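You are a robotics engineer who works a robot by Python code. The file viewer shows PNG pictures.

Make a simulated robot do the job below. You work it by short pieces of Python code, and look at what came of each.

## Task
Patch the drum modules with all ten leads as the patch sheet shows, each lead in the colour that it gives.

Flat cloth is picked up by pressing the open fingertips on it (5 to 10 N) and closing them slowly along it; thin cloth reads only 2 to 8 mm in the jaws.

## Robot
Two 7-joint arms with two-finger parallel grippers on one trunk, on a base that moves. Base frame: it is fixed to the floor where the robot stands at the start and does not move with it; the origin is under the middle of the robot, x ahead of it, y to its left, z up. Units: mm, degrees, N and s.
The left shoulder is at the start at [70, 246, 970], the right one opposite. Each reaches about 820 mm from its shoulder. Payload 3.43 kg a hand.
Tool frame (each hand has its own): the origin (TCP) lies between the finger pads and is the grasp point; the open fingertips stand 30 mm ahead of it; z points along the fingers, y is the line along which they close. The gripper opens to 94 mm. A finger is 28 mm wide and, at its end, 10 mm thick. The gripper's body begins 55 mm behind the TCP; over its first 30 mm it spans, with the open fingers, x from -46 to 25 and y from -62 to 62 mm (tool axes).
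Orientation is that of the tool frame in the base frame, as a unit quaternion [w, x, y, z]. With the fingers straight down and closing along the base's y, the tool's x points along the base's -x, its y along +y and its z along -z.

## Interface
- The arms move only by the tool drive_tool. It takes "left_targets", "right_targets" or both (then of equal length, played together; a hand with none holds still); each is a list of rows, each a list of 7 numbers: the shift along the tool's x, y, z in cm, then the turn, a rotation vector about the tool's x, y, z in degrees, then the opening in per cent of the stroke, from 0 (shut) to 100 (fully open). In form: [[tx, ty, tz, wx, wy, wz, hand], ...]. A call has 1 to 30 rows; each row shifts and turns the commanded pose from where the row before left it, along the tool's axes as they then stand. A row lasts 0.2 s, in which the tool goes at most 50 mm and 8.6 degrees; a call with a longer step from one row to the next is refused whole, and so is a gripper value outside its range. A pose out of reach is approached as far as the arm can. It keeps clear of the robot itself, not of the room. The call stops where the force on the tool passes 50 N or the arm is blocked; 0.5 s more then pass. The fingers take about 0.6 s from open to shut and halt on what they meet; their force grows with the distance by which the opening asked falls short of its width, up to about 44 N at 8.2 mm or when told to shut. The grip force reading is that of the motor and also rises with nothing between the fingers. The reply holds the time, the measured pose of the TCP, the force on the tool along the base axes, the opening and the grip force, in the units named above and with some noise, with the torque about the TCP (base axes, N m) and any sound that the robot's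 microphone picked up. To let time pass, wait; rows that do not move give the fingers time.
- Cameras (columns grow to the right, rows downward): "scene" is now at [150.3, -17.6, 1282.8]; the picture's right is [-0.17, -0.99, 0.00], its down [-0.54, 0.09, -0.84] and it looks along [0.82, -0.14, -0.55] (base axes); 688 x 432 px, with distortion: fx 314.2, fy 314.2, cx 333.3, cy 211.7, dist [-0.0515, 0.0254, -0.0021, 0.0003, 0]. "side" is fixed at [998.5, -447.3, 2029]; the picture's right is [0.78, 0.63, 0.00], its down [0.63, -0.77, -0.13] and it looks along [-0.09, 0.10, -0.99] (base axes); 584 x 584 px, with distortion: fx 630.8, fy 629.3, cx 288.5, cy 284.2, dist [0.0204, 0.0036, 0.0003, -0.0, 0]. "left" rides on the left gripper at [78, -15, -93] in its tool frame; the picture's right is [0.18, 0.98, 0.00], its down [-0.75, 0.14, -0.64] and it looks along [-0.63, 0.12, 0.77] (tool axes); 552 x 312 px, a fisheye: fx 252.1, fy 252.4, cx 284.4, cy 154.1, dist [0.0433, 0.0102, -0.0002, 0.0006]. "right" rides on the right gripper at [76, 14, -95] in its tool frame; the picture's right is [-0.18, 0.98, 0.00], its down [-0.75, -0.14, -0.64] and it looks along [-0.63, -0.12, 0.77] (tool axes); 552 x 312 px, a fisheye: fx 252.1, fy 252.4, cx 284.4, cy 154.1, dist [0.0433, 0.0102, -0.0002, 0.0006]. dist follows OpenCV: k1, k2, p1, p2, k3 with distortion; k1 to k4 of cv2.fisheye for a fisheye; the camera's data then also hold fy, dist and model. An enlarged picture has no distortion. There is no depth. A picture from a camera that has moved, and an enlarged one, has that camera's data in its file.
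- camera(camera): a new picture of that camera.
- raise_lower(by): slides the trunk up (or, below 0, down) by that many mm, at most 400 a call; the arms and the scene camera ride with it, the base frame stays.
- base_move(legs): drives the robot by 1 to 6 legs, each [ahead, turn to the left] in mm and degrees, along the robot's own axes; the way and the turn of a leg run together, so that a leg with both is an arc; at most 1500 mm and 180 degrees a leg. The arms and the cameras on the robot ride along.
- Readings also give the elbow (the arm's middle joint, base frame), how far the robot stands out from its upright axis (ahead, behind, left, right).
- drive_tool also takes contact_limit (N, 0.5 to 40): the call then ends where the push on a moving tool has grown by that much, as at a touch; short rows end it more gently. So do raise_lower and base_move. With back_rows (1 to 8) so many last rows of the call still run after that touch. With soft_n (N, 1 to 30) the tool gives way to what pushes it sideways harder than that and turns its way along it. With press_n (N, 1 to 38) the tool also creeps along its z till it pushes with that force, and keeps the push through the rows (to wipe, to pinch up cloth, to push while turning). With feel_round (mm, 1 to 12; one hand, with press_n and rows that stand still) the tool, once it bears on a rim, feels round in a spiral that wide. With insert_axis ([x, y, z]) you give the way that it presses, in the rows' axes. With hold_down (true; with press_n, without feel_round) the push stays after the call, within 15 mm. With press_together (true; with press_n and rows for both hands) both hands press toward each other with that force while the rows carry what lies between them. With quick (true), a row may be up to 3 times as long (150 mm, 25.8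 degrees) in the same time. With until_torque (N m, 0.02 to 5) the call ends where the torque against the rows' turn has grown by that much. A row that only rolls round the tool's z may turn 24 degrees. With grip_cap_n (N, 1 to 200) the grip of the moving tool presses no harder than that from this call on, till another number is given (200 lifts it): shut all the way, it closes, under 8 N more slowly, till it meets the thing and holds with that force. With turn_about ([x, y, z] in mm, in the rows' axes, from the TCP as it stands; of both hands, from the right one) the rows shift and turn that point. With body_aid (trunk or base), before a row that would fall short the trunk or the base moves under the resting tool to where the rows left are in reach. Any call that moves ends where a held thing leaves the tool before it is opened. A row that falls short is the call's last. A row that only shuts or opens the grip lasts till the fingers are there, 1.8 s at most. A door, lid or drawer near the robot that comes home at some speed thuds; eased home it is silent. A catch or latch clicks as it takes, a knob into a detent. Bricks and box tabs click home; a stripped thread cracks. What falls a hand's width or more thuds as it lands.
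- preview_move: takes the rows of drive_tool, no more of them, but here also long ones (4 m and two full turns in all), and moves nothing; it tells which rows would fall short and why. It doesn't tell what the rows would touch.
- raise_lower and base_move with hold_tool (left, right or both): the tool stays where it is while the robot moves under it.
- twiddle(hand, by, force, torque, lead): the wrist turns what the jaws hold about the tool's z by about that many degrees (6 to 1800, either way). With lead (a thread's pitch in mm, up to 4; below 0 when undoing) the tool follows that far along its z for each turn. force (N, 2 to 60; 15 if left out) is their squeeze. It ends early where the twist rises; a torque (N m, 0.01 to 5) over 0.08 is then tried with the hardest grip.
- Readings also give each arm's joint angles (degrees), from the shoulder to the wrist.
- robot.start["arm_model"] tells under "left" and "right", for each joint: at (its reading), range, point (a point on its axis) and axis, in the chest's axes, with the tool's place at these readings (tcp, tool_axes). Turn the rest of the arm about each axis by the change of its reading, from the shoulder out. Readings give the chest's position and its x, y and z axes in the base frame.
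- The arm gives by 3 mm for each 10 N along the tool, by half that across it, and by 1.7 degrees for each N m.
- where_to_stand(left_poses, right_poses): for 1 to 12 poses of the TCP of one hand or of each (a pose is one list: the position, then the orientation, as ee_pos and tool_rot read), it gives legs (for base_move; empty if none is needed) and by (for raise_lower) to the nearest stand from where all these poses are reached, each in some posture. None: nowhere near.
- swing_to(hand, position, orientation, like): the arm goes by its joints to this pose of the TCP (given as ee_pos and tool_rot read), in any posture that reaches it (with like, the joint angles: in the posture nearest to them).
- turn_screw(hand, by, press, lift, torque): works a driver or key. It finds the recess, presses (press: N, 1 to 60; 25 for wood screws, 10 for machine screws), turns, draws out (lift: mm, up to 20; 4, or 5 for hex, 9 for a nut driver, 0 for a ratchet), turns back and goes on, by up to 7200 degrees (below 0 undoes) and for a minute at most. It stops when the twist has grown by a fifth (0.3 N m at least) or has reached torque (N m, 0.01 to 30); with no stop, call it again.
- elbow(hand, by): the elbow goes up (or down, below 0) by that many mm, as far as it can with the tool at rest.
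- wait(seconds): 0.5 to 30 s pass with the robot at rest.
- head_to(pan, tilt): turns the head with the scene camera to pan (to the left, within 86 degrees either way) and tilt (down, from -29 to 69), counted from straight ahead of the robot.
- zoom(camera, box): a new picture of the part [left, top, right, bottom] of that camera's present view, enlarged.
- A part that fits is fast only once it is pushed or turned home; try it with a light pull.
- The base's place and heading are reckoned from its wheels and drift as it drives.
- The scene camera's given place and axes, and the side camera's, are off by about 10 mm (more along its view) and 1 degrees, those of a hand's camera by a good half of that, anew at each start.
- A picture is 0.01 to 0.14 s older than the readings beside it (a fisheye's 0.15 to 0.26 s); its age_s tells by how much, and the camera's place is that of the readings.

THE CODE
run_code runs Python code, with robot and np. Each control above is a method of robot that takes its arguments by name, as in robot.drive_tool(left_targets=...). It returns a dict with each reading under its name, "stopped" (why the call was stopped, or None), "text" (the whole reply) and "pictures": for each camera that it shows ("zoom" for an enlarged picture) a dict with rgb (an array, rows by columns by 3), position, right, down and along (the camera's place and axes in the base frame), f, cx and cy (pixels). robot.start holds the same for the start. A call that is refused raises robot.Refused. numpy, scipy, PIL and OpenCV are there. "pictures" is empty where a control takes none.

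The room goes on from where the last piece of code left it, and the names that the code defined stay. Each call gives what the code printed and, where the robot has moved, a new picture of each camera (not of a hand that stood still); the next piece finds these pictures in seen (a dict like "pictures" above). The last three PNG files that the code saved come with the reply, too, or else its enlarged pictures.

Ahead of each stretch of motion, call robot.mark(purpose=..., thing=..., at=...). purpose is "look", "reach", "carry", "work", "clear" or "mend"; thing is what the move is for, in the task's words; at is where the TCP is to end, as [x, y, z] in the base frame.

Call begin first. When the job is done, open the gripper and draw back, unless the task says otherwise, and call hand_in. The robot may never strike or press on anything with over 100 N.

Request:
begin()

```text
The code runs in /workdir/runs/start0.
clock: 0.0
left_ee_pos: [497.5, 250.0, 946.8]
left_tool_rot: [0.0, 0.0, 1.0, 0.0]
left_force: [-0.2, 0.3, -0.1]
left_wrist_torque: [-0.02, -0.01, 0.02]
left_width: 93.8
left_finger_force: 0.0
left_joint angles: [164.1, 3.0, 1.7, 97.2, 18.9, -79.2, 24.7]
left_elbow: [178.7, 261.2, 1239.7]
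right_ee_pos: [373.1, -201.7, 1041.6]
right_tool_rot: [0.0, 0.0, 1.0, 0.0]
right_force: [-1.0, -0.4, 0.7]
right_wrist_torque: [-0.02, 0.0, 0.0]
right_width: 94.1
right_finger_force: 0.1
right_joint angles: [163.8, 47.1, 51.8, 111.3, 98.3, 119.3, -170.2]
right_elbow: [144.7, -442.1, 1169.9]
trunk travel left (down, up): [-550.0, 290.0]
robot x, y, heading: [-0.5, 2.3, -0.1]
stands out: [552.0, 272.0, 312.0, 521.0]
chest position: [-1.3, 0.6, 969.4]
chest axes: [[1.0, 0.0, -0.0001], [0.0, 1.0, 0.0], [0.0001, 0.0, 1.0]]
head pan, tilt: [-9.9, 33.2]
at 0 s; pictures: scene, right, left, side
```

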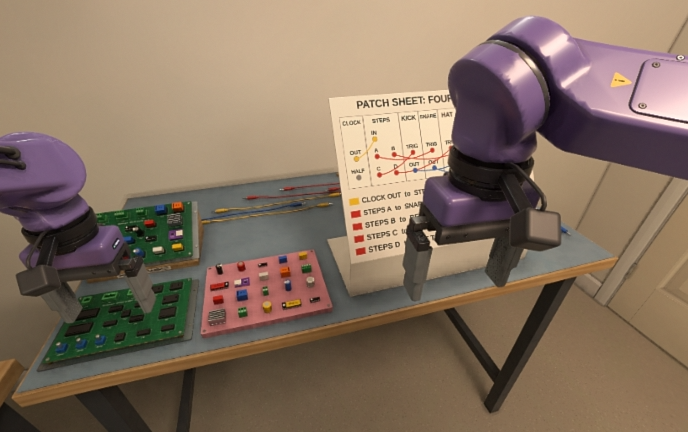

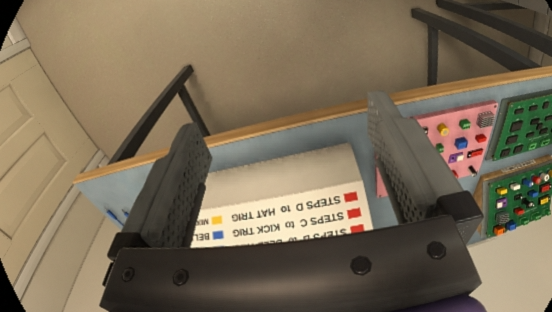

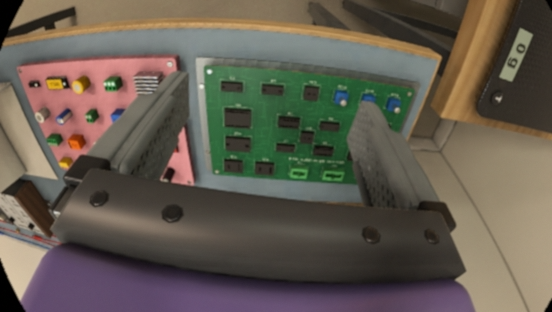

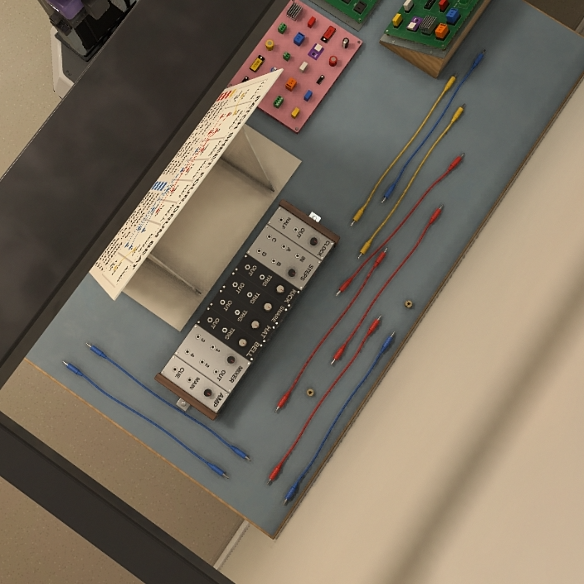

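```python
import json
print({k:(v if k not in('pictures','text','arm_model') else '...') for k,v in robot.start.items()})
print(json.dumps(robot.start['arm_model'],default=lambda o:np.array(o).tolist()))
for k,v in robot.start['pictures'].items():
    print(k,{a:(b if a!='rgb' else b.shape) for a,b in v.items()})
z=robot.zoom(camera='scene',box=[320,80,540,300])
z2=robot.zoom(camera='side',box=[140,190,370,430])
z3=robot.zoom(camera='side',box=[70,50,310,340])
```

```text
{'stopped': None, 'text': '...', 'clock': 0.0, 'left_ee_pos': [497.5, 250.0, 946.8], 'left_tool_rot': [0.0, 0.0, 1.0, 0.0], 'left_force': [-0.2, 0.3, -0.1], 'left_wrist_torque': [-0.02, -0.01, 0.02], 'left_width': 93.8, 'left_finger_force': 0.0, 'left_joint angles': [164.1, 3.0, 1.7, 97.2, 18.9, -79.2, 24.7], 'left_elbow': [178.7, 261.2, 1239.7], 'right_ee_pos': [373.1, -201.7, 1041.6], 'right_tool_rot': [0.0, 0.0, 1.0, 0.0], 'right_force': [-1.0, -0.4, 0.7], 'right_wrist_torque': [-0.02, 0.0, 0.0], 'right_width': 94.1, 'right_finger_force': 0.1, 'right_joint angles': [163.8, 47.1, 51.8, 111.3, 98.3, 119.3, -170.2], 'right_elbow': [144.7, -442.1, 1169.9], 'trunk travel left (down, up)': [-550.0, 290.0], 'robot x, y, heading': [-0.5, 2.3, -0.1], 'stands out': [552.0, 272.0, 312.0, 521.0], 'chest position': [-1.3, 0.6, 969.4], 'chest axes': [[1.0, 0.0, -0.0001], [0.0, 1.0, 0.0], [0.0001, 0.0, 1.0]], 'head pan, tilt': [-9.9, 33.2], 'pictures': '...', 'arm_model': '...'}
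{"left": {"at": [164.1, 2.99, 1.69, 97.18, 18.85, -79.22, 24.71], "range": [[-66.0, 170.0], [-23.0, 147.0], [-147.0, 147.0], [2.0, 144.0], [-164.0, 164.0], [-164.0, 164.0], [-172.0, 172.0]], "point": [[69.9, 177.1, 0.1], [69.9, 246.3, 0.1], [93.6, 250.9, 83.5], [177.6, 260.6, 270.1], [287.7, 258.2, 255.6], [496.9, 250.0, 166.8], [497.0, 250.0, 111.8]], "axis": [[0.0, -1.0, 0.0], [-0.9618, 0.0, 0.2739], [-0.2735, -0.0523, -0.9604], [0.0141, 0.9982, -0.0583], [-0.92, 0.0358, 0.3902], [-0.3622, -0.7866, 0.5001], [-0.0002, 0.0, 1.0]], "slides": [false, false, false, false, false, false, false], "tcp": [497.0, 250.0, -23.2], "tool_axes": [[-1.0, 0.0002, -0.0002], [0.0002, 1.0, 0.0], [0.0002, 0.0, -1.0]]}, "right": {"at": [163.8, 47.13, 51.77, 111.33, 98.27, 119.28, -170.17], "range": [[-66.0, 170.0], [-23.0, 147.0], [-147.0, 147.0], [2.0, 144.0], [-164.0, 164.0], [-164.0, 164.0], [-172.0, 172.0]], "point": [[69.9, -177.0, 0.1], [69.9, -246.2, 0.1], [86.4, -309.9, 56.8], [147.2, -442.6, 200.5], [228.5, -375.3, 235.2], [372.7, -201.4, 261.7], [372.7, -201.4, 206.7]], "axis": [[0.0, -1.0, 0.0], [0.9603, 0.0, -0.2788], [0.1897, -0.7329, 0.6534], [-0.6279, 0.421, 0.6546], [0.6341, 0.7644, 0.1166], [-0.1477, 0.8532, -0.5002], [0.0001, 0.0, -1.0]], "slides": [false, false, false, false, false, false, false], "tcp": [372.7, -201.4, 71.7], "tool_axes": [[-1.0, 0.0001, -0.0001], [0.0001, 1.0, 0.0], [0.0001, 0.0, -1.0]]}}
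scene {'position': array([ 150.3,  -17.6, 1282.8]), 'right': array([-0.172 , -0.9851,  0.    ]), 'down': array([-0.5399,  0.0943, -0.8364]), 'along': array([ 0.8239, -0.1438, -0.5481]), 'f': 314.2, 'cx': 333.3, 'cy': 211.7, 'fy': 314.2, 'dist': array([-0.0515,  0.0254, -0.0021,  0.0003,  0.    ]), 'model': 'radial', 'age_s': 0.029, 'rgb': (432, 688, 3)}
right {'position': array([ 297.8, -187.1, 1136.7]), 'right': array([0.184 , 0.9829, 0.    ]), 'down': array([ 0.7533, -0.141 ,  0.6424]), 'along': array([ 0.6314, -0.1182, -0.7664]), 'f': 252.1, 'cx': 284.4, 'cy': 154.1, 'fy': 252.4, 'dist': array([ 0.0433,  0.0102, -0.0002,  0.0006]), 'model': 'fisheye', 'age_s': 0.181, 'rgb': (312, 552, 3)}
left {'position': array([ 417.7,  234.6, 1041. ]), 'right': array([-0.1828,  0.9831,  0.    ]), 'down': array([0.7538, 0.1401, 0.642 ]), 'along': array([ 0.6312,  0.1174, -0.7667]), 'f': 252.1, 'cx': 284.4, 'cy': 154.1, 'fy': 252.4, 'dist': array([ 0.0433,  0.0102, -0.0002,  0.0006]), 'model': 'fisheye', 'age_s': 0.18, 'rgb': (312, 552, 3)}
side {'position': array([ 998.5, -447.3, 2029. ]), 'right': array([0.775 , 0.6319, 0.    ]), 'down': array([ 0.6262, -0.768 , -0.1348]), 'along': array([-0.0852,  0.1045, -0.9909]), 'f': 630.8, 'cx': 288.5, 'cy': 284.2, 'fy': 629.3, 'dist': array([ 0.0204,  0.0036,  0.0003, -0.    ,  0.    ]), 'model': 'radial', 'age_s': 0.052, 'rgb': (584, 584, 3)}
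at 0 s; pictures: 002_zoom.png, 003_zoom.png, 004_zoom.png
```

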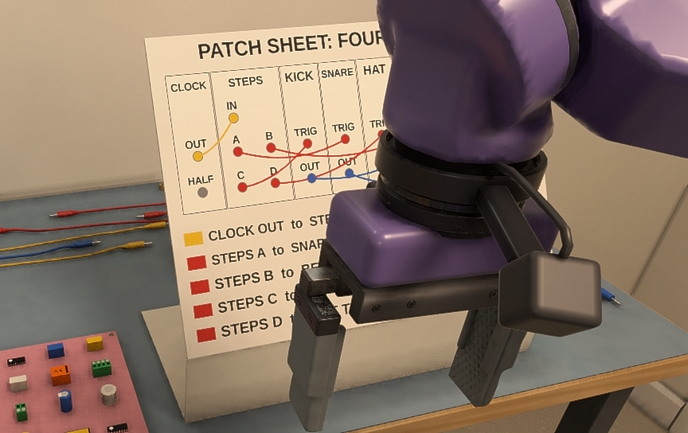

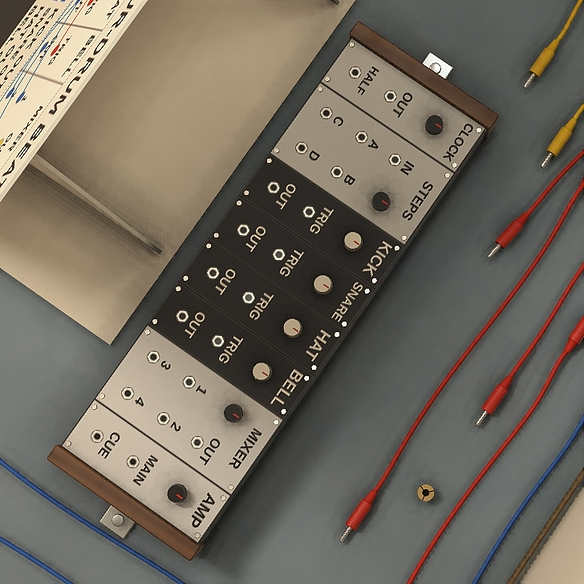

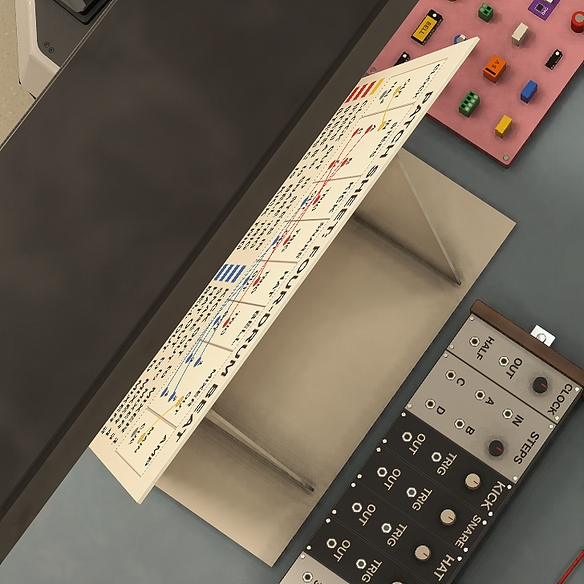

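```python
import cv2, numpy as np
from PIL import Image
from scipy.spatial.transform import Rotation as Rot
def K(p): return np.array([[p['f'],0,p['cx']],[0,p.get('fy',p['f']),p['cy']],[0,0,1.]])
def Rc(p): return np.array([p['right'],p['down'],p['along']],float)
def ray(p,uv):
    uv=np.array(uv,float).reshape(-1,1,2)
    m=p.get('model')
    if m=='fisheye': n=cv2.fisheye.undistortPoints(uv,K(p),np.array(p['dist'],float)[:4])
    elif m=='radial': n=cv2.undistortPointsIter(uv,K(p),np.array(p['dist'],float),None,None,(3,50,1e-9))
    else: n=(uv-[p['cx'],p['cy']])/[p['f'],p.get('fy',p['f'])]
    n=n.reshape(-1,2); d=np.c_[n,np.ones(len(n))]@Rc(p)
    return d/np.linalg.norm(d,axis=1)[:,None]
def onz(p,uv,z):
    d=ray(p,uv); o=np.array(p['position'],float)
    return (o+d*((z-o[2])/d[:,2])[:,None]).squeeze()
def proj(p,P):
    P=np.array(P,float).reshape(-1,3); c=(P-p['position'])@Rc(p).T
    m=p.get('model')
    if m=='fisheye': u,_=cv2.fisheye.projectPoints(c.reshape(-1,1,3),np.zeros(3),np.zeros(3),K(p),np.array(p['dist'],float)[:4])
    elif m=='radial': u,_=cv2.projectPoints(c,np.zeros(3),np.zeros(3),K(p),np.array(p['dist'],float))
    else: u=c[:,:2]/c[:,2:]*[p['f'],p.get('fy',p['f'])]+[p['cx'],p['cy']]
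    return u.reshape(-1,2).squeeze()
def tri(obs):
    A=np.zeros((3,3));b=np.zeros(3);L=[]
    for p,uv in obs:
        d=ray(p,uv)[0];o=np.array(p['position'],float);M=np.eye(3)-np.outer(d,d);A+=M;b+=M@o;L.append((M,o))
    X=np.linalg.solve(A,b)
    return X,[round(float(np.linalg.norm(M@(X-o))),1) for M,o in L]
def save(a,n): Image.fromarray(np.ascontiguousarray(a)).save(n)
S0=robot.start['pictures']
print({a:(b if a!='rgb' else b.shape) for a,b in z['pictures']['zoom'].items()})
a=robot.zoom(camera='scene',box=[190,160,370,273])
b=robot.zoom(camera='side',box=[330,30,510,270])
c=robot.zoom(camera='right',box=[150,110,400,260])
```

```text
{'position': array([ 150.3,  -17.6, 1282.8]), 'right': array([-0.172 , -0.9851,  0.    ]), 'down': array([-0.5399,  0.0943, -0.8364]), 'along': array([ 0.8239, -0.1438, -0.5481]), 'f': 606.0, 'cx': 153.3, 'cy': 258.4, 'age_s': 0.029, 'rgb': (433, 688, 3)}
at 0 s; pictures: 005_zoom.png, 006_zoom.png, 007_zoom.png
```

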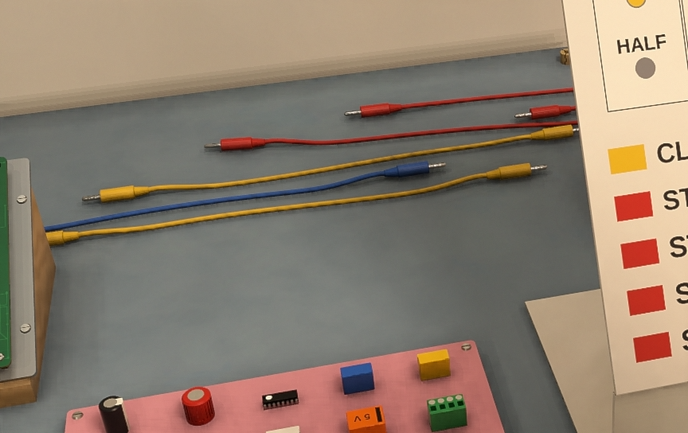

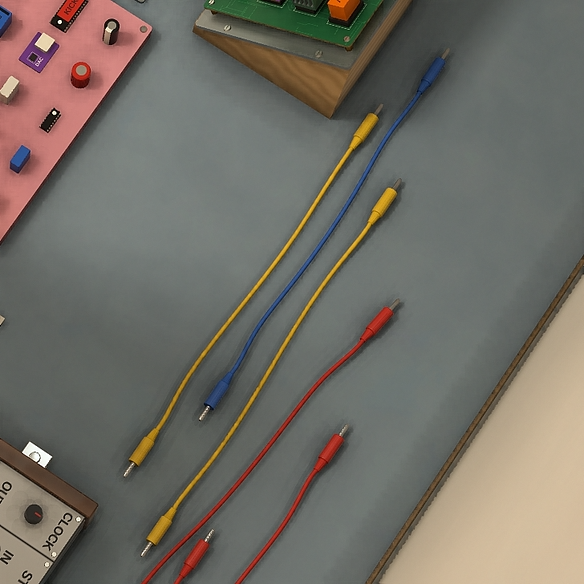

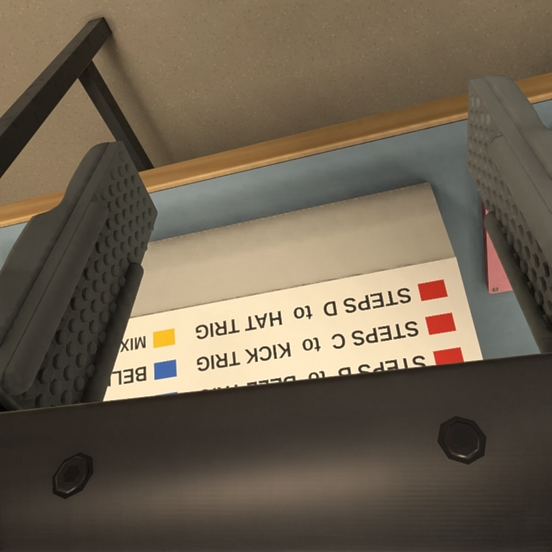

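```python
A=a['pictures']['zoom'];B=b['pictures']['zoom']
for u,v in [((547,167),(124,477)),((446,165),(200,420)),((82,198),(399,178)),((204,147),(399,298)),((344,113),(346,425)),((514,116),(212,530)),((466,346),None)]:
    if v: print(tri([(A,u),(B,v)]))
Z3=z3['pictures']['zoom'];Z=z['pictures']['zoom'];Z2=z2['pictures']['zoom']
print('sheet top left',tri([(Z,(145,38)),(Z3,(477,37))]))
print('sheet base back left',tri([(Z,(140,312)),(Z3,(516,223))]))
print('pink screw',tri([(A,(466,346)),(Z3,(506,157))]))
```

```text
(array([ 915.06310259, -149.60397714,  802.09884437]), [0.2, 0.2])
(array([933.4952727 , -73.0588271 , 801.02191326]), [0.8, 0.8])
(array([934.44385837, 197.05134379, 800.47985601]), [0.8, 0.8])
(array([997.45559631, 113.76921215, 798.96815888]), [1.2, 1.2])
(array([1.02923780e+03, 7.85109349e-01, 8.00878244e+02]), [0.5, 0.5])
(array([ 998.14390577, -137.60429418,  801.75441116]), [1.0, 1.0])
sheet top left (array([ 712.42739986, -109.42268143, 1148.25950034]), [1.4, 1.4])
sheet base back left (array([ 754.6384561 , -106.02538905,  800.67332822]), [0.2, 0.2])
pink screw (array([705.62422537, -62.90735298, 811.26293063]), [0.6, 0.6])
at 0 s; pictures: none, as the robot has not moved
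```

```python
def ortho(p,x0,x1,y0,y1,zz,res=1.0,grid=50):
    # picture: up = +x, left = +y
    xs=np.arange(x1,x0,-res); ys=np.arange(y1,y0,-res)
    X,Y=np.meshgrid(xs,ys,indexing='ij')
    P=np.c_[X.ravel(),Y.ravel(),np.full(X.size,zz)]
    u=proj(p,P).astype(np.float32)
    im=cv2.remap(p['rgb'],u[:,0].reshape(X.shape),u[:,1].reshape(X.shape),cv2.INTER_CUBIC)
    if grid:
        for x in range(int(np.ceil(x0/grid))*grid,int(x1),grid):
            r=int((x1-x)/res); cv2.line(im,(0,r),(8,r),(255,255,0),1); cv2.putText(im,str(x),(10,r+4),0,0.4,(255,255,0),1)
            for y in range(int(np.ceil(y0/grid))*grid,int(y1),grid):
                cv2.circle(im,(int((y1-y)/res),r),1,(0,255,255),-1)
        for y in range(int(np.ceil(y0/grid))*grid,int(y1),grid):
            c=int((y1-y)/res); cv2.line(im,(c,0),(c,8),(255,255,0),1); cv2.putText(im,str(y),(c-14,20),0,0.35,(255,255,0),1)
    return im
save(ortho(S0['side'],300,1250,-1100,400,800,1.2,100),'top.png')
robot.zoom(camera='side',box=[0,0,200,200])
```

```text
at 0 s; pictures: top.png
```

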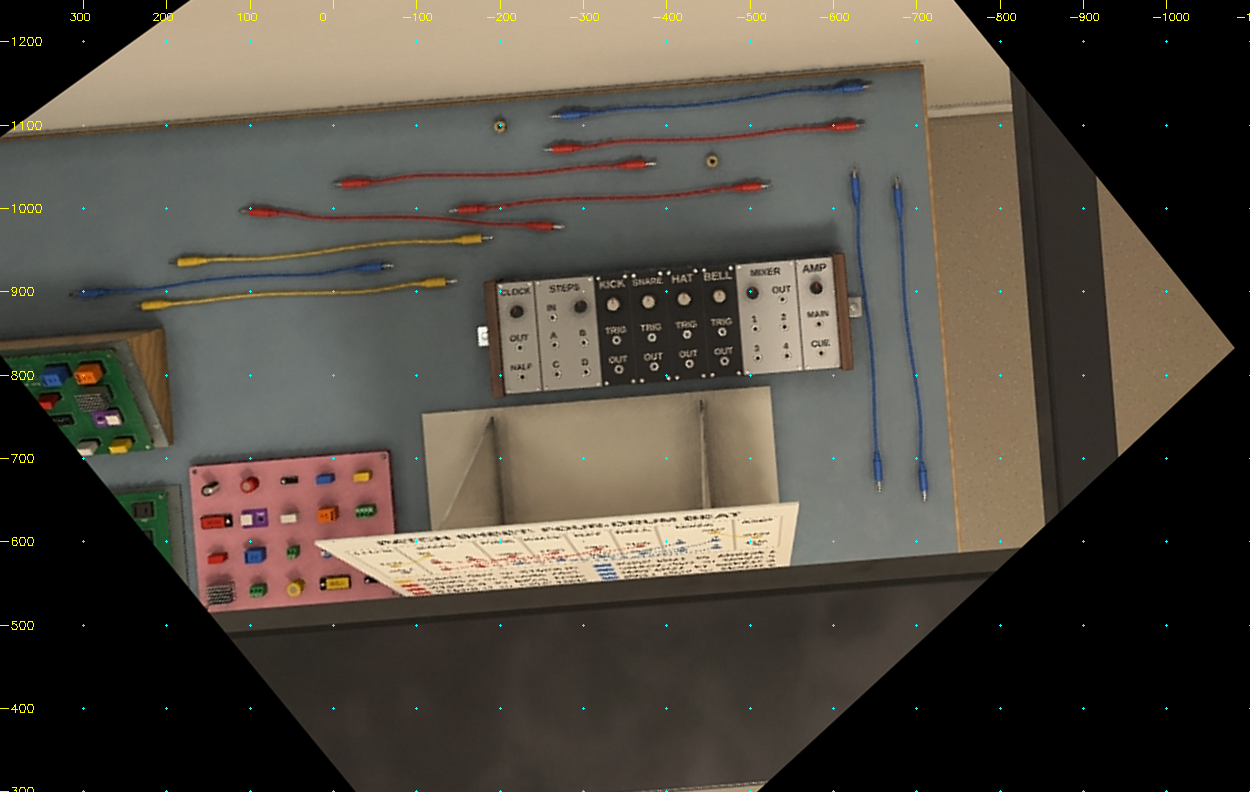

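```python
s1=robot.zoom(camera='side',box=[250,190,350,290])['pictures']['zoom']
s2=robot.zoom(camera='side',box=[150,335,250,435])['pictures']['zoom']
s3=robot.zoom(camera='side',box=[320,200,400,300])['pictures']['zoom']
```

```text
at 0 s; pictures: 009_zoom.png, 010_zoom.png, 011_zoom.png
```

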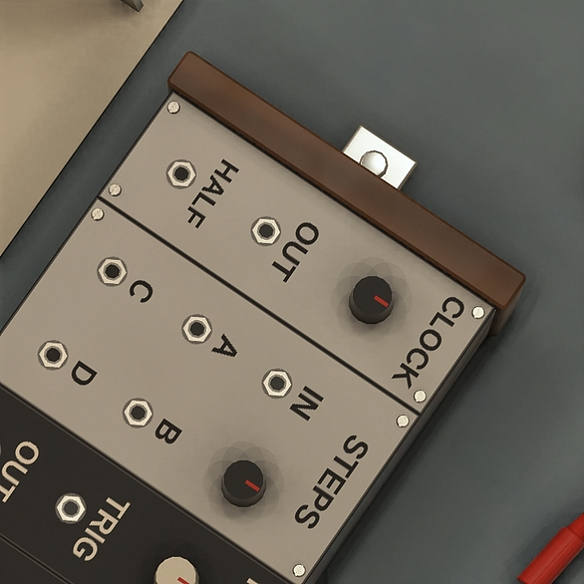

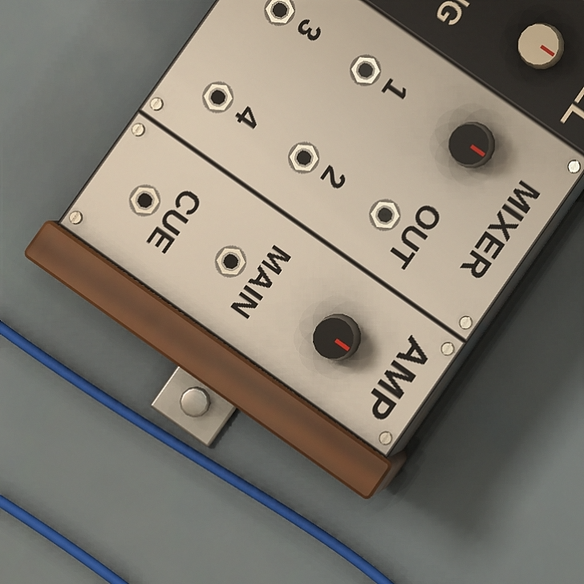

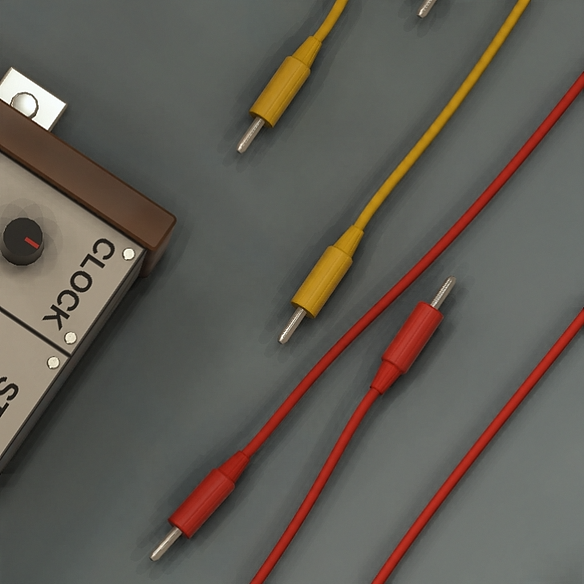

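```python
C=c['pictures']['zoom']
print('red D swatch',tri([(Z,(206,335)),(C,(432,290))]))
print('red C swatch',tri([(Z,(202,311)),(C,(441,324))]))
print('sheet bottom left',tri([(Z,(188,358)),(C,(455,258))]))
print('stand foot left',tri([(Z,(186,421)),(C,(430,183))]))
print('yellow swatch',tri([(Z,(193,239)),(Z3,(374,87))]))
print('clock out',tri([(Z,(198,157)),(Z3,(385,95))]))
print('top right', onz(Z3,(138,503),1148.3))
t1=robot.zoom(camera='side',box=[190,60,290,160])['pictures']['zoom']
t2=robot.zoom(camera='side',box=[130,130,230,230])['pictures']['zoom']
t3=robot.zoom(camera='side',box=[80,205,180,305])['pictures']['zoom']
```

```text
red D swatch (array([ 580.20323455, -143.7406651 ,  906.53269776]), [2.4, 2.4])
red C swatch (array([ 591.38583822, -141.84227122,  927.61169477]), [2.8, 2.8])
sheet bottom left (array([ 568.68192808, -123.94033367,  890.00458546]), [1.9, 1.9])
stand foot left (array([ 568.02027191, -124.30025325,  802.84313452]), [1.2, 1.2])
yellow swatch (array([ 620.29813308, -139.10554121,  986.91817615]), [1.8, 1.8])
clock out (array([ 656.21365441, -153.8484482 , 1051.97404087]), [5.8, 5.8])
top right [ 746.79679012 -526.70315787 1148.3       ]
at 0 s; pictures: 012_zoom.png, 013_zoom.png, 014_zoom.png
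```

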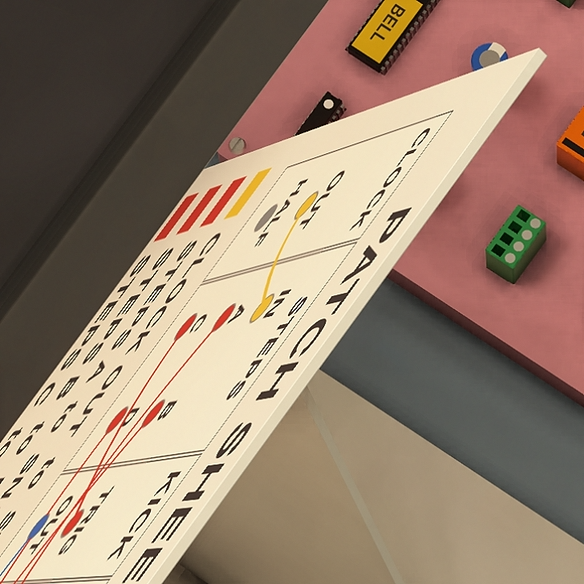

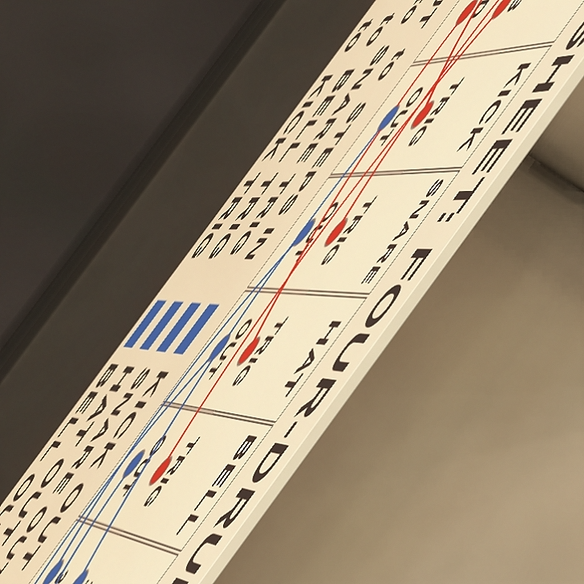

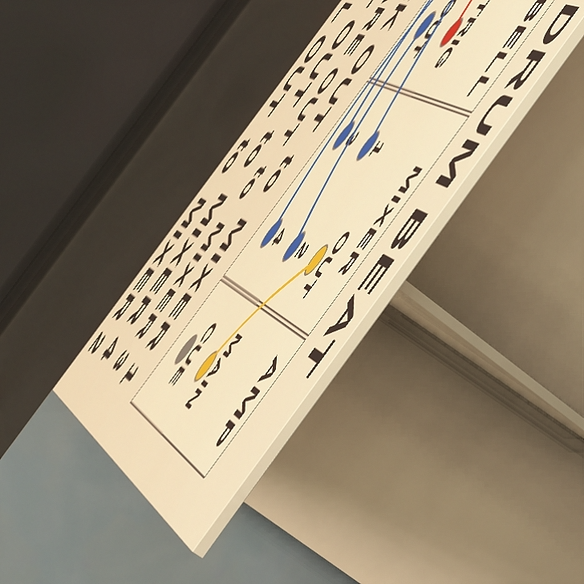

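```python
TL=np.array([710.,-109.4,1148.3]);TR=np.array([744.5,-526.7,1148.3]);BL=np.array([568.7,-122.,890.])
ex=(TR-TL)/np.linalg.norm(TR-TL); ey=(BL-TL); ey-=ex*(ey@ex); H=np.linalg.norm(ey); ey/=H
print(H,np.linalg.norm(TR-TL),ex,ey)
def plane_img(ps,O,ex,ey,W,H,res):
    U,V=np.meshgrid(np.arange(0,W,res),np.arange(0,H,res))
    P=O+U.ravel()[:,None]*ex+V.ravel()[:,None]*ey
    out=np.zeros(U.shape+(3,),np.uint8)
    for p in ps:
        u=proj(p,P).astype(np.float32); h,w=p['rgb'].shape[:2]
        im=cv2.remap(p['rgb'],u[:,0].reshape(U.shape),u[:,1].reshape(U.shape),cv2.INTER_CUBIC)
        m=((u[:,0]>1)&(u[:,0]<w-2)&(u[:,1]>1)&(u[:,1]<h-2)).reshape(U.shape)
        out[m]=im[m]
    return out
save(plane_img([Z3,t1,t2,t3],TL-10*ex,ex,ey,440,300,0.4),'sheet.png')
```

```text
294.6905203506996 418.72370365194286 [ 0.08239323 -0.9965999   0.        ] [-0.4797419  -0.03966234 -0.87651276]
at 0 s; pictures: sheet.png
```

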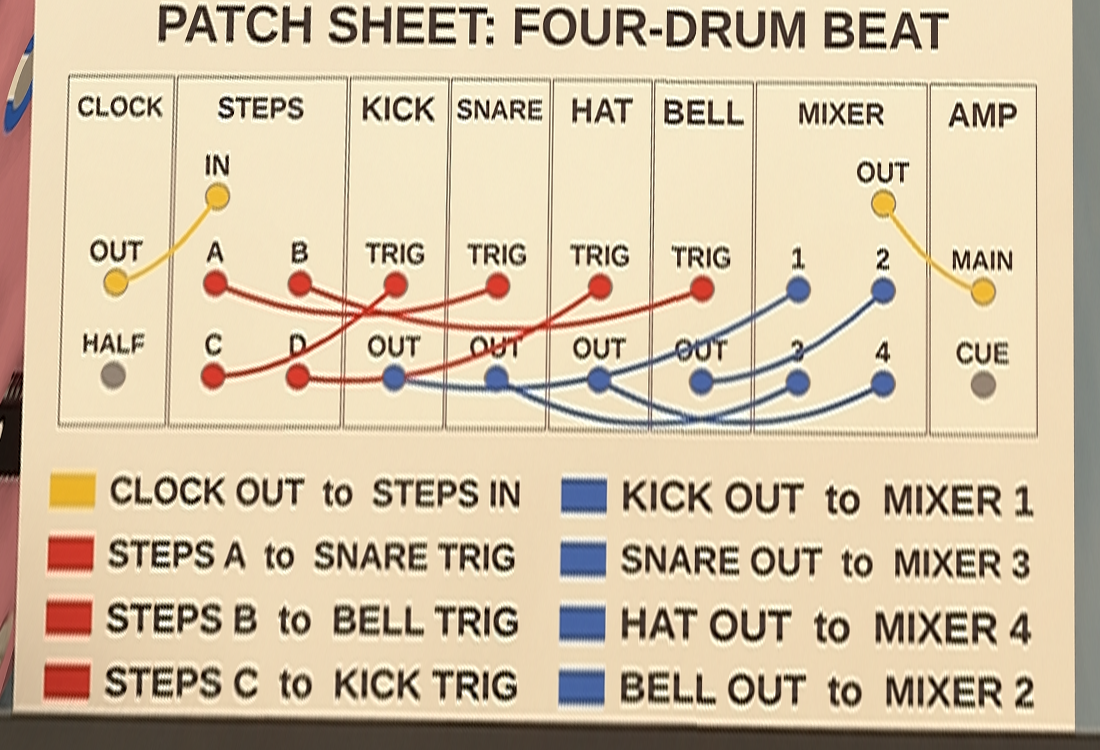

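```python
sc=S0['scene']
for n,uv,zz in [('front right corner',(617,259),798),('front left',(12,396),798),('front mid',(330,328),798),('leg foot',(492,410),0),('floor corner',(603,291),0),('door floor',(687,365),0),('back leg',(185,428),0),('back left',(150,197),798)]:
    print(n,onz(sc,uv,zz).round())
sd=S0['side']
print('table back right',onz(sd,(275,538),798).round(),'right edge',onz(sd,(28,360),798).round(),'back edge',onz(sd,(583,68),798).round())
print('skirting',onz(sd,(215,562),0).round())
for zz in (830,850,870):
    P=onz(s1,[(173,107),(478,313)],zz);Q=onz(s2,[(76,217),(385,438)],zz)
    print(zz,P.round(1),Q.round(1),np.linalg.norm(P[0]-P[1]),np.linalg.norm(Q[0]-Q[1]),np.linalg.norm(P[0]-Q[0]),np.linalg.norm(P[1]-Q[1]))
robot.zoom(camera='scene',box=[480,150,688,432])
robot.zoom(camera='right',box=[0,0,230,312])
robot.zoom(camera='side',box=[20,0,160,140])
```

```text
front right corner [ 565. -761.  798.]
front left [462. 418. 798.]
front mid [502. -73. 798.]
leg foot [ 602. -715.    0.]
floor corner [ 1040. -1670.     0.]
door floor [  622. -1645.     0.]
back leg [740. 434.   0.]
back left [1056.  397.  798.]
table back right [1175. -704.  798.] right edge [ 596. -750.  798.] back edge [1077.  412.  798.]
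skirting [ 1192. -1039.    -0.]
830 [[ 787.5 -215.9  830. ]
 [ 910.3 -206.2  830. ]] [[ 818.2 -599.7  830. ]
 [ 940.6 -590.3  830. ]] 123.26182746225858 122.81294761551821 385.013668026575 385.26842509574635
850 [[ 791.  -219.7  850. ]
 [ 911.8 -210.2  850. ]] [[ 821.2 -597.1  850. ]
 [ 941.6 -587.9  850. ]] 121.20575027356371 120.76435799724425 378.59142168751634 378.84192926429114
870 [[ 794.5 -223.6  870. ]
 [ 913.3 -214.2  870. ]] [[ 824.2 -594.6  870. ]
 [ 942.6 -585.5  870. ]] 119.14967308486884 118.7157683789704 372.16917534845743 372.4154334328357
at 0 s; pictures: 015_zoom.png, 016_zoom.png, 017_zoom.png
```

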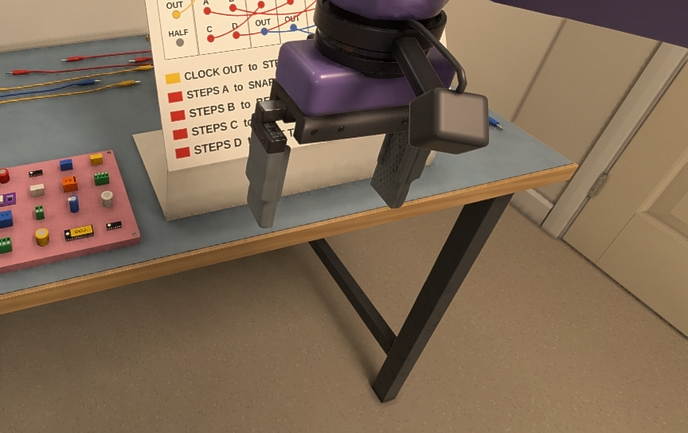

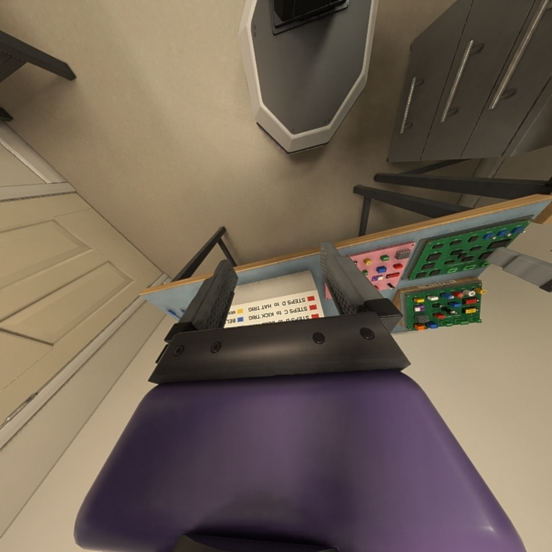

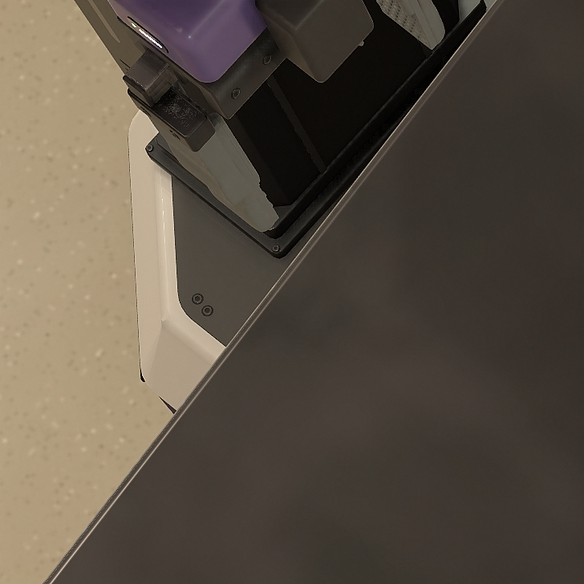

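```python
g1=robot.zoom(camera='scene',box=[390,200,560,310])['pictures']['zoom']
g2=robot.zoom(camera='scene',box=[0,210,180,335])['pictures']['zoom']
g3=robot.zoom(camera='left',box=[300,80,420,200])['pictures']['zoom']
```

```text
at 0 s; pictures: 018_zoom.png, 019_zoom.png, 020_zoom.png
```

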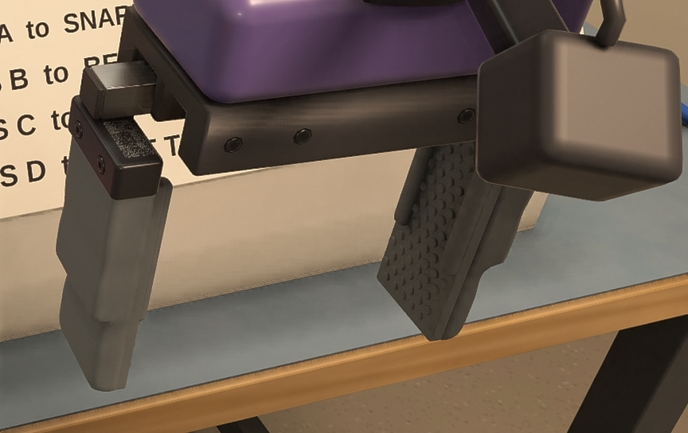

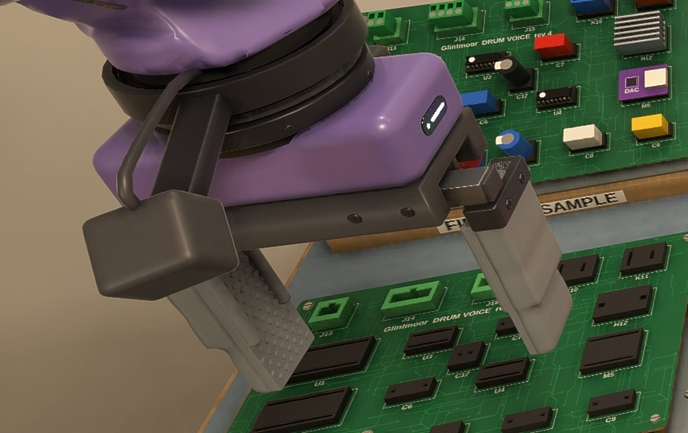

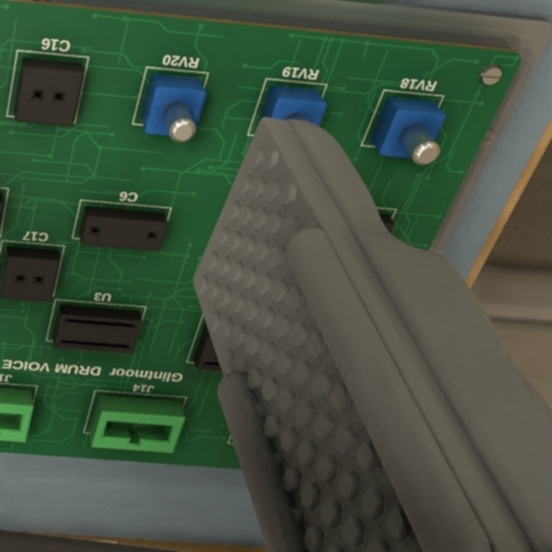

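```python
robot.mark(purpose='look',thing='headroom above the drum modules',at=[373,-202,1042])
r=robot.head_to(pan=-25,tilt=-25)
print(r['text'])
```

```text
clock: 1.7
left_ee_pos: [497.5, 250.0, 946.8]
left_tool_rot: [0.0, 0.0, 1.0, 0.0]
left_force: [0.5, -0.7, -0.4]
left_wrist_torque: [0.0, -0.03, -0.03]
left_width: 93.8
left_finger_force: 0.0
left_joint angles: [164.1, 3.0, 1.7, 97.2, 18.9, -79.2, 24.7]
left_elbow: [178.7, 261.2, 1239.7]
right_ee_pos: [373.1, -201.7, 1041.6]
right_tool_rot: [0.0, 0.0, 1.0, 0.0]
right_force: [-0.8, 0.0, 0.1]
right_wrist_torque: [0.02, 0.0, -0.04]
right_width: 94.1
right_finger_force: 0.1
right_joint angles: [163.8, 47.1, 51.8, 111.3, 98.3, 119.3, -170.2]
right_elbow: [144.7, -442.1, 1169.9]
trunk travel left (down, up): [-550.0, 290.0]
robot x, y, heading: [-0.5, 2.3, -0.1]
stands out: [552.0, 272.0, 312.0, 521.0]
chest position: [-1.3, 0.6, 969.4]
chest axes: [[1.0, 0.0, -0.0001], [0.0, 1.0, 0.0], [0.0001, 0.0, 1.0]]
head pan, tilt: [-25.0, -25.0]
at 2 s; pictures: scene, side
```

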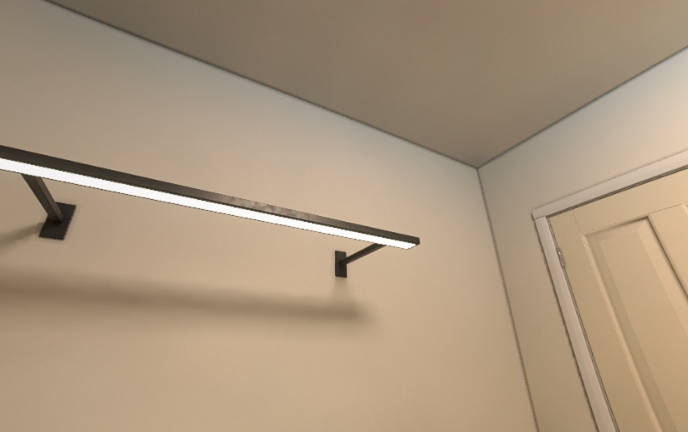

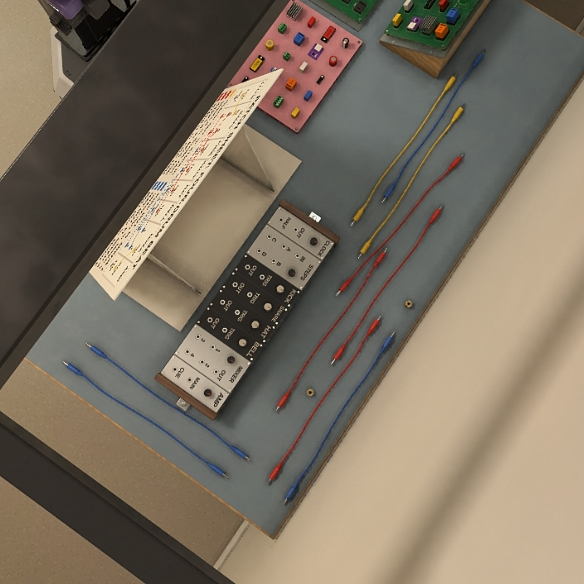

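```python
ang=np.radians(4.6); eV=np.array([np.cos(ang),np.sin(ang),0]); eU=np.array([np.sin(ang),-np.cos(ang),0]); O=np.array([502.,-73,0])
def uv_(P): P=np.array(P,float)-O; return np.stack([P@eU,P@eV,P[...,2]],-1)
def xyz(u,v,z): return O+u*eU+v*eV+np.array([0,0,z])
def onplane(p,uv,P0,n):
    d=ray(p,uv);o=np.array(p['position'],float); return (o+d*(((np.array(P0)-o)@n)/(d@n))[:,None]).squeeze()
up=seen['scene']
print('mounts',onplane(up,[(341,264),(57,220)],xyz(0,622,0),eV).round())
m=onplane(up,(341,264),xyz(0,622,0),eV)
print('bar end',onz(up,(418,241),m[2]).round(), uv_(onz(up,(418,241),m[2])).round())
w1=robot.zoom(camera='right',box=[0,0,552,312])['pictures']['zoom']
w2=robot.zoom(camera='side',box=[250,450,350,550])['pictures']['zoom']
w3=robot.zoom(camera='side',box=[350,280,450,380])['pictures']['zoom']
print({k:v for k,v in w1.items() if k!='rgb'})
```

```text
mounts [[1164. -551. 1708.]
 [1095.  308. 1703.]]
bar end [ 835. -650. 1708.] [ 602.  286. 1708.]
{'position': array([ 297.8, -187.1, 1136.7]), 'right': array([0.184 , 0.9829, 0.    ]), 'down': array([ 0.7533, -0.141 ,  0.6424]), 'along': array([ 0.6314, -0.1182, -0.7664]), 'f': 128.7, 'cx': 275.8, 'cy': 275.8, 'age_s': 0.159}
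at 2 s; pictures: 023_zoom.png, 024_zoom.png, 025_zoom.png
```

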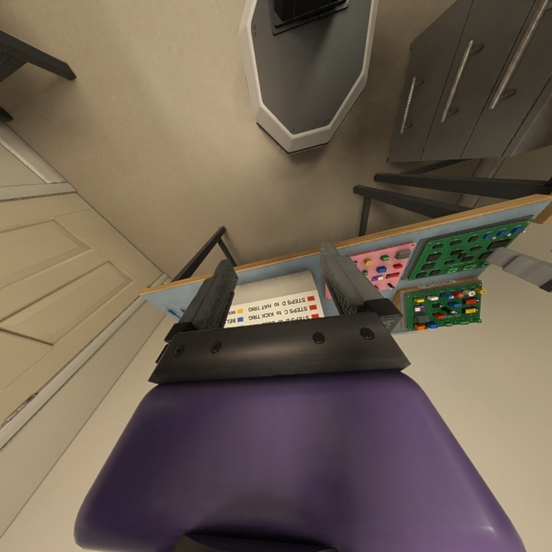

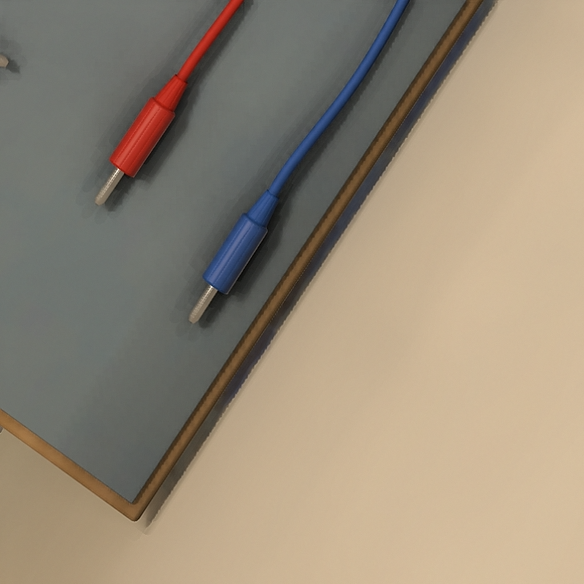

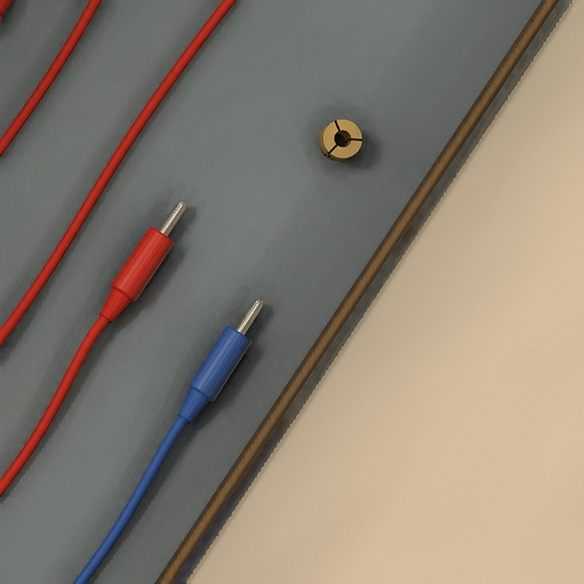

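```python
bz=robot.zoom(camera='side',box=[20,0,160,140])['pictures']['zoom']
X,e=tri([(bz,(278,256)),(w1,(273,35))]);print('plate corner',X.round(),e)
print('plate other',onz(w1,(348,8),X[2]).round(), 'rear',onz(bz,(147,147),X[2]).round())
print('base outline',onz(w1,[(292,140),(327,131),(365,68),(262,108),(246,35)],X[2]-5).round())
print('base foot',onz(w1,[(292,153),(328,143)],60).round())
print('stretcher',uv_(onplane(sc,[(447,306),(496,378)],xyz(650,0,0),eU)).round())
print('leg',uv_(onz(sc,(492,410),0)).round())
print('table corners',uv_(onz(sc,[(617,259),(12,396)],798)).round(),uv_(onz(w2,(135,519),798)).round())
print('sheet',uv_(TL).round(),uv_(TR).round(),uv_(BL).round())
J0={'CLK':(s1,(265,230)),'HALF':(s1,(180,173)),'IN':(s1,(277,383)),'A':(s1,(197,329)),'C':(s1,(112,271)),'B':(s1,(137,412)),'D':(s1,(53,355)),'KT':(s1,(70,508)),
'M3':(s2,(279,10)),'M1':(s2,(365,70)),'M4':(s2,(217,97)),'M2':(s2,(303,157)),'MOUT':(s2,(385,215)),'MAIN':(s2,(230,261)),'CUE':(s2,(145,200)),
'KO':(Z2,(274,188)),'SO':(Z2,(243,230)),'HO':(Z2,(212,273)),'BO':(Z2,(182,316)),'ST':(Z2,(279,255)),'HT':(Z2,(248,298)),'BT':(Z2,(218,341)),
'k_clk':(s1,(370,302)),'k_st':(s1,(243,486)),'k_mix':(s2,(472,146)),'k_amp':(s2,(338,336)),'k_kick':(Z2,(353,241)),'k_bell':(Z2,(261,371))}
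for k,(p,u) in J0.items(): print(k,uv_(onz(p,u,838)).round(1))
print('case',uv_(onz(s1,[(190,52),(527,275)],838)).round(),uv_(onz(s2,[(26,255),(370,497)],838)).round())
```

```text
plate corner [ -52. -124.  244.] [7.8, 7.8]
plate other [-56. 121. 244.] rear [-176. -115.  244.]
base outline [[ 211.  -91.  239.]
 [ 212.   73.  239.]
 [  70.  206.  239.]
 [  90. -209.  239.]
 [ -77. -224.  239.]]
base foot [[248. -78.  60.]
 [244. 134.  60.]]
stretcher [[650. 436. 155.]
 [650.  94. 148.]]
leg [648.  48.   0.]
table corners [[ 691.    7.  798.]
 [-492.   -0.  798.]] [686. 618. 798.]
sheet [  53.  204. 1148.] [ 472.  205. 1148.] [ 54.  63. 890.]
CLK [184.  323.2 838. ]
HALF [184.1 289.1 838. ]
IN [224.1 355.5 838. ]
A [224.2 323.6 838. ]
C [224.1 289.4 838. ]
B [258.2 323.2 838. ]
D [258.3 289.5 838. ]
KT [296.8 323.3 838. ]
M3 [458.6 289.1 838. ]
M1 [458.6 323.2 838. ]
M4 [492.7 289.  838. ]
M2 [492.6 323.  838. ]
MOUT [492.6 355.4 838. ]
MAIN [532.7 323.  838. ]
CUE [532.5 289.2 838. ]
KO [296.9 290.1 838. ]
SO [338.  289.2 838. ]
HO [379.4 288.9 838. ]
BO [420.  289.1 838. ]
ST [338.1 323.8 838. ]
HT [379.4 323.3 838. ]
BT [420.  323.4 838. ]
k_clk [184.3 365.4 838. ]
k_st [258.7 365.8 838. ]
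k_mix [458.9 365.7 838. ]
k_amp [532.3 365.3 838. ]
k_kick [296.2 365.2 838. ]
k_bell [420.  364.3 838. ]
case [[148. 268. 838.]
 [147. 403. 838.]] [[568. 268. 838.]
 [568. 403. 838.]]
at 2 s; pictures: 026_zoom.png
```

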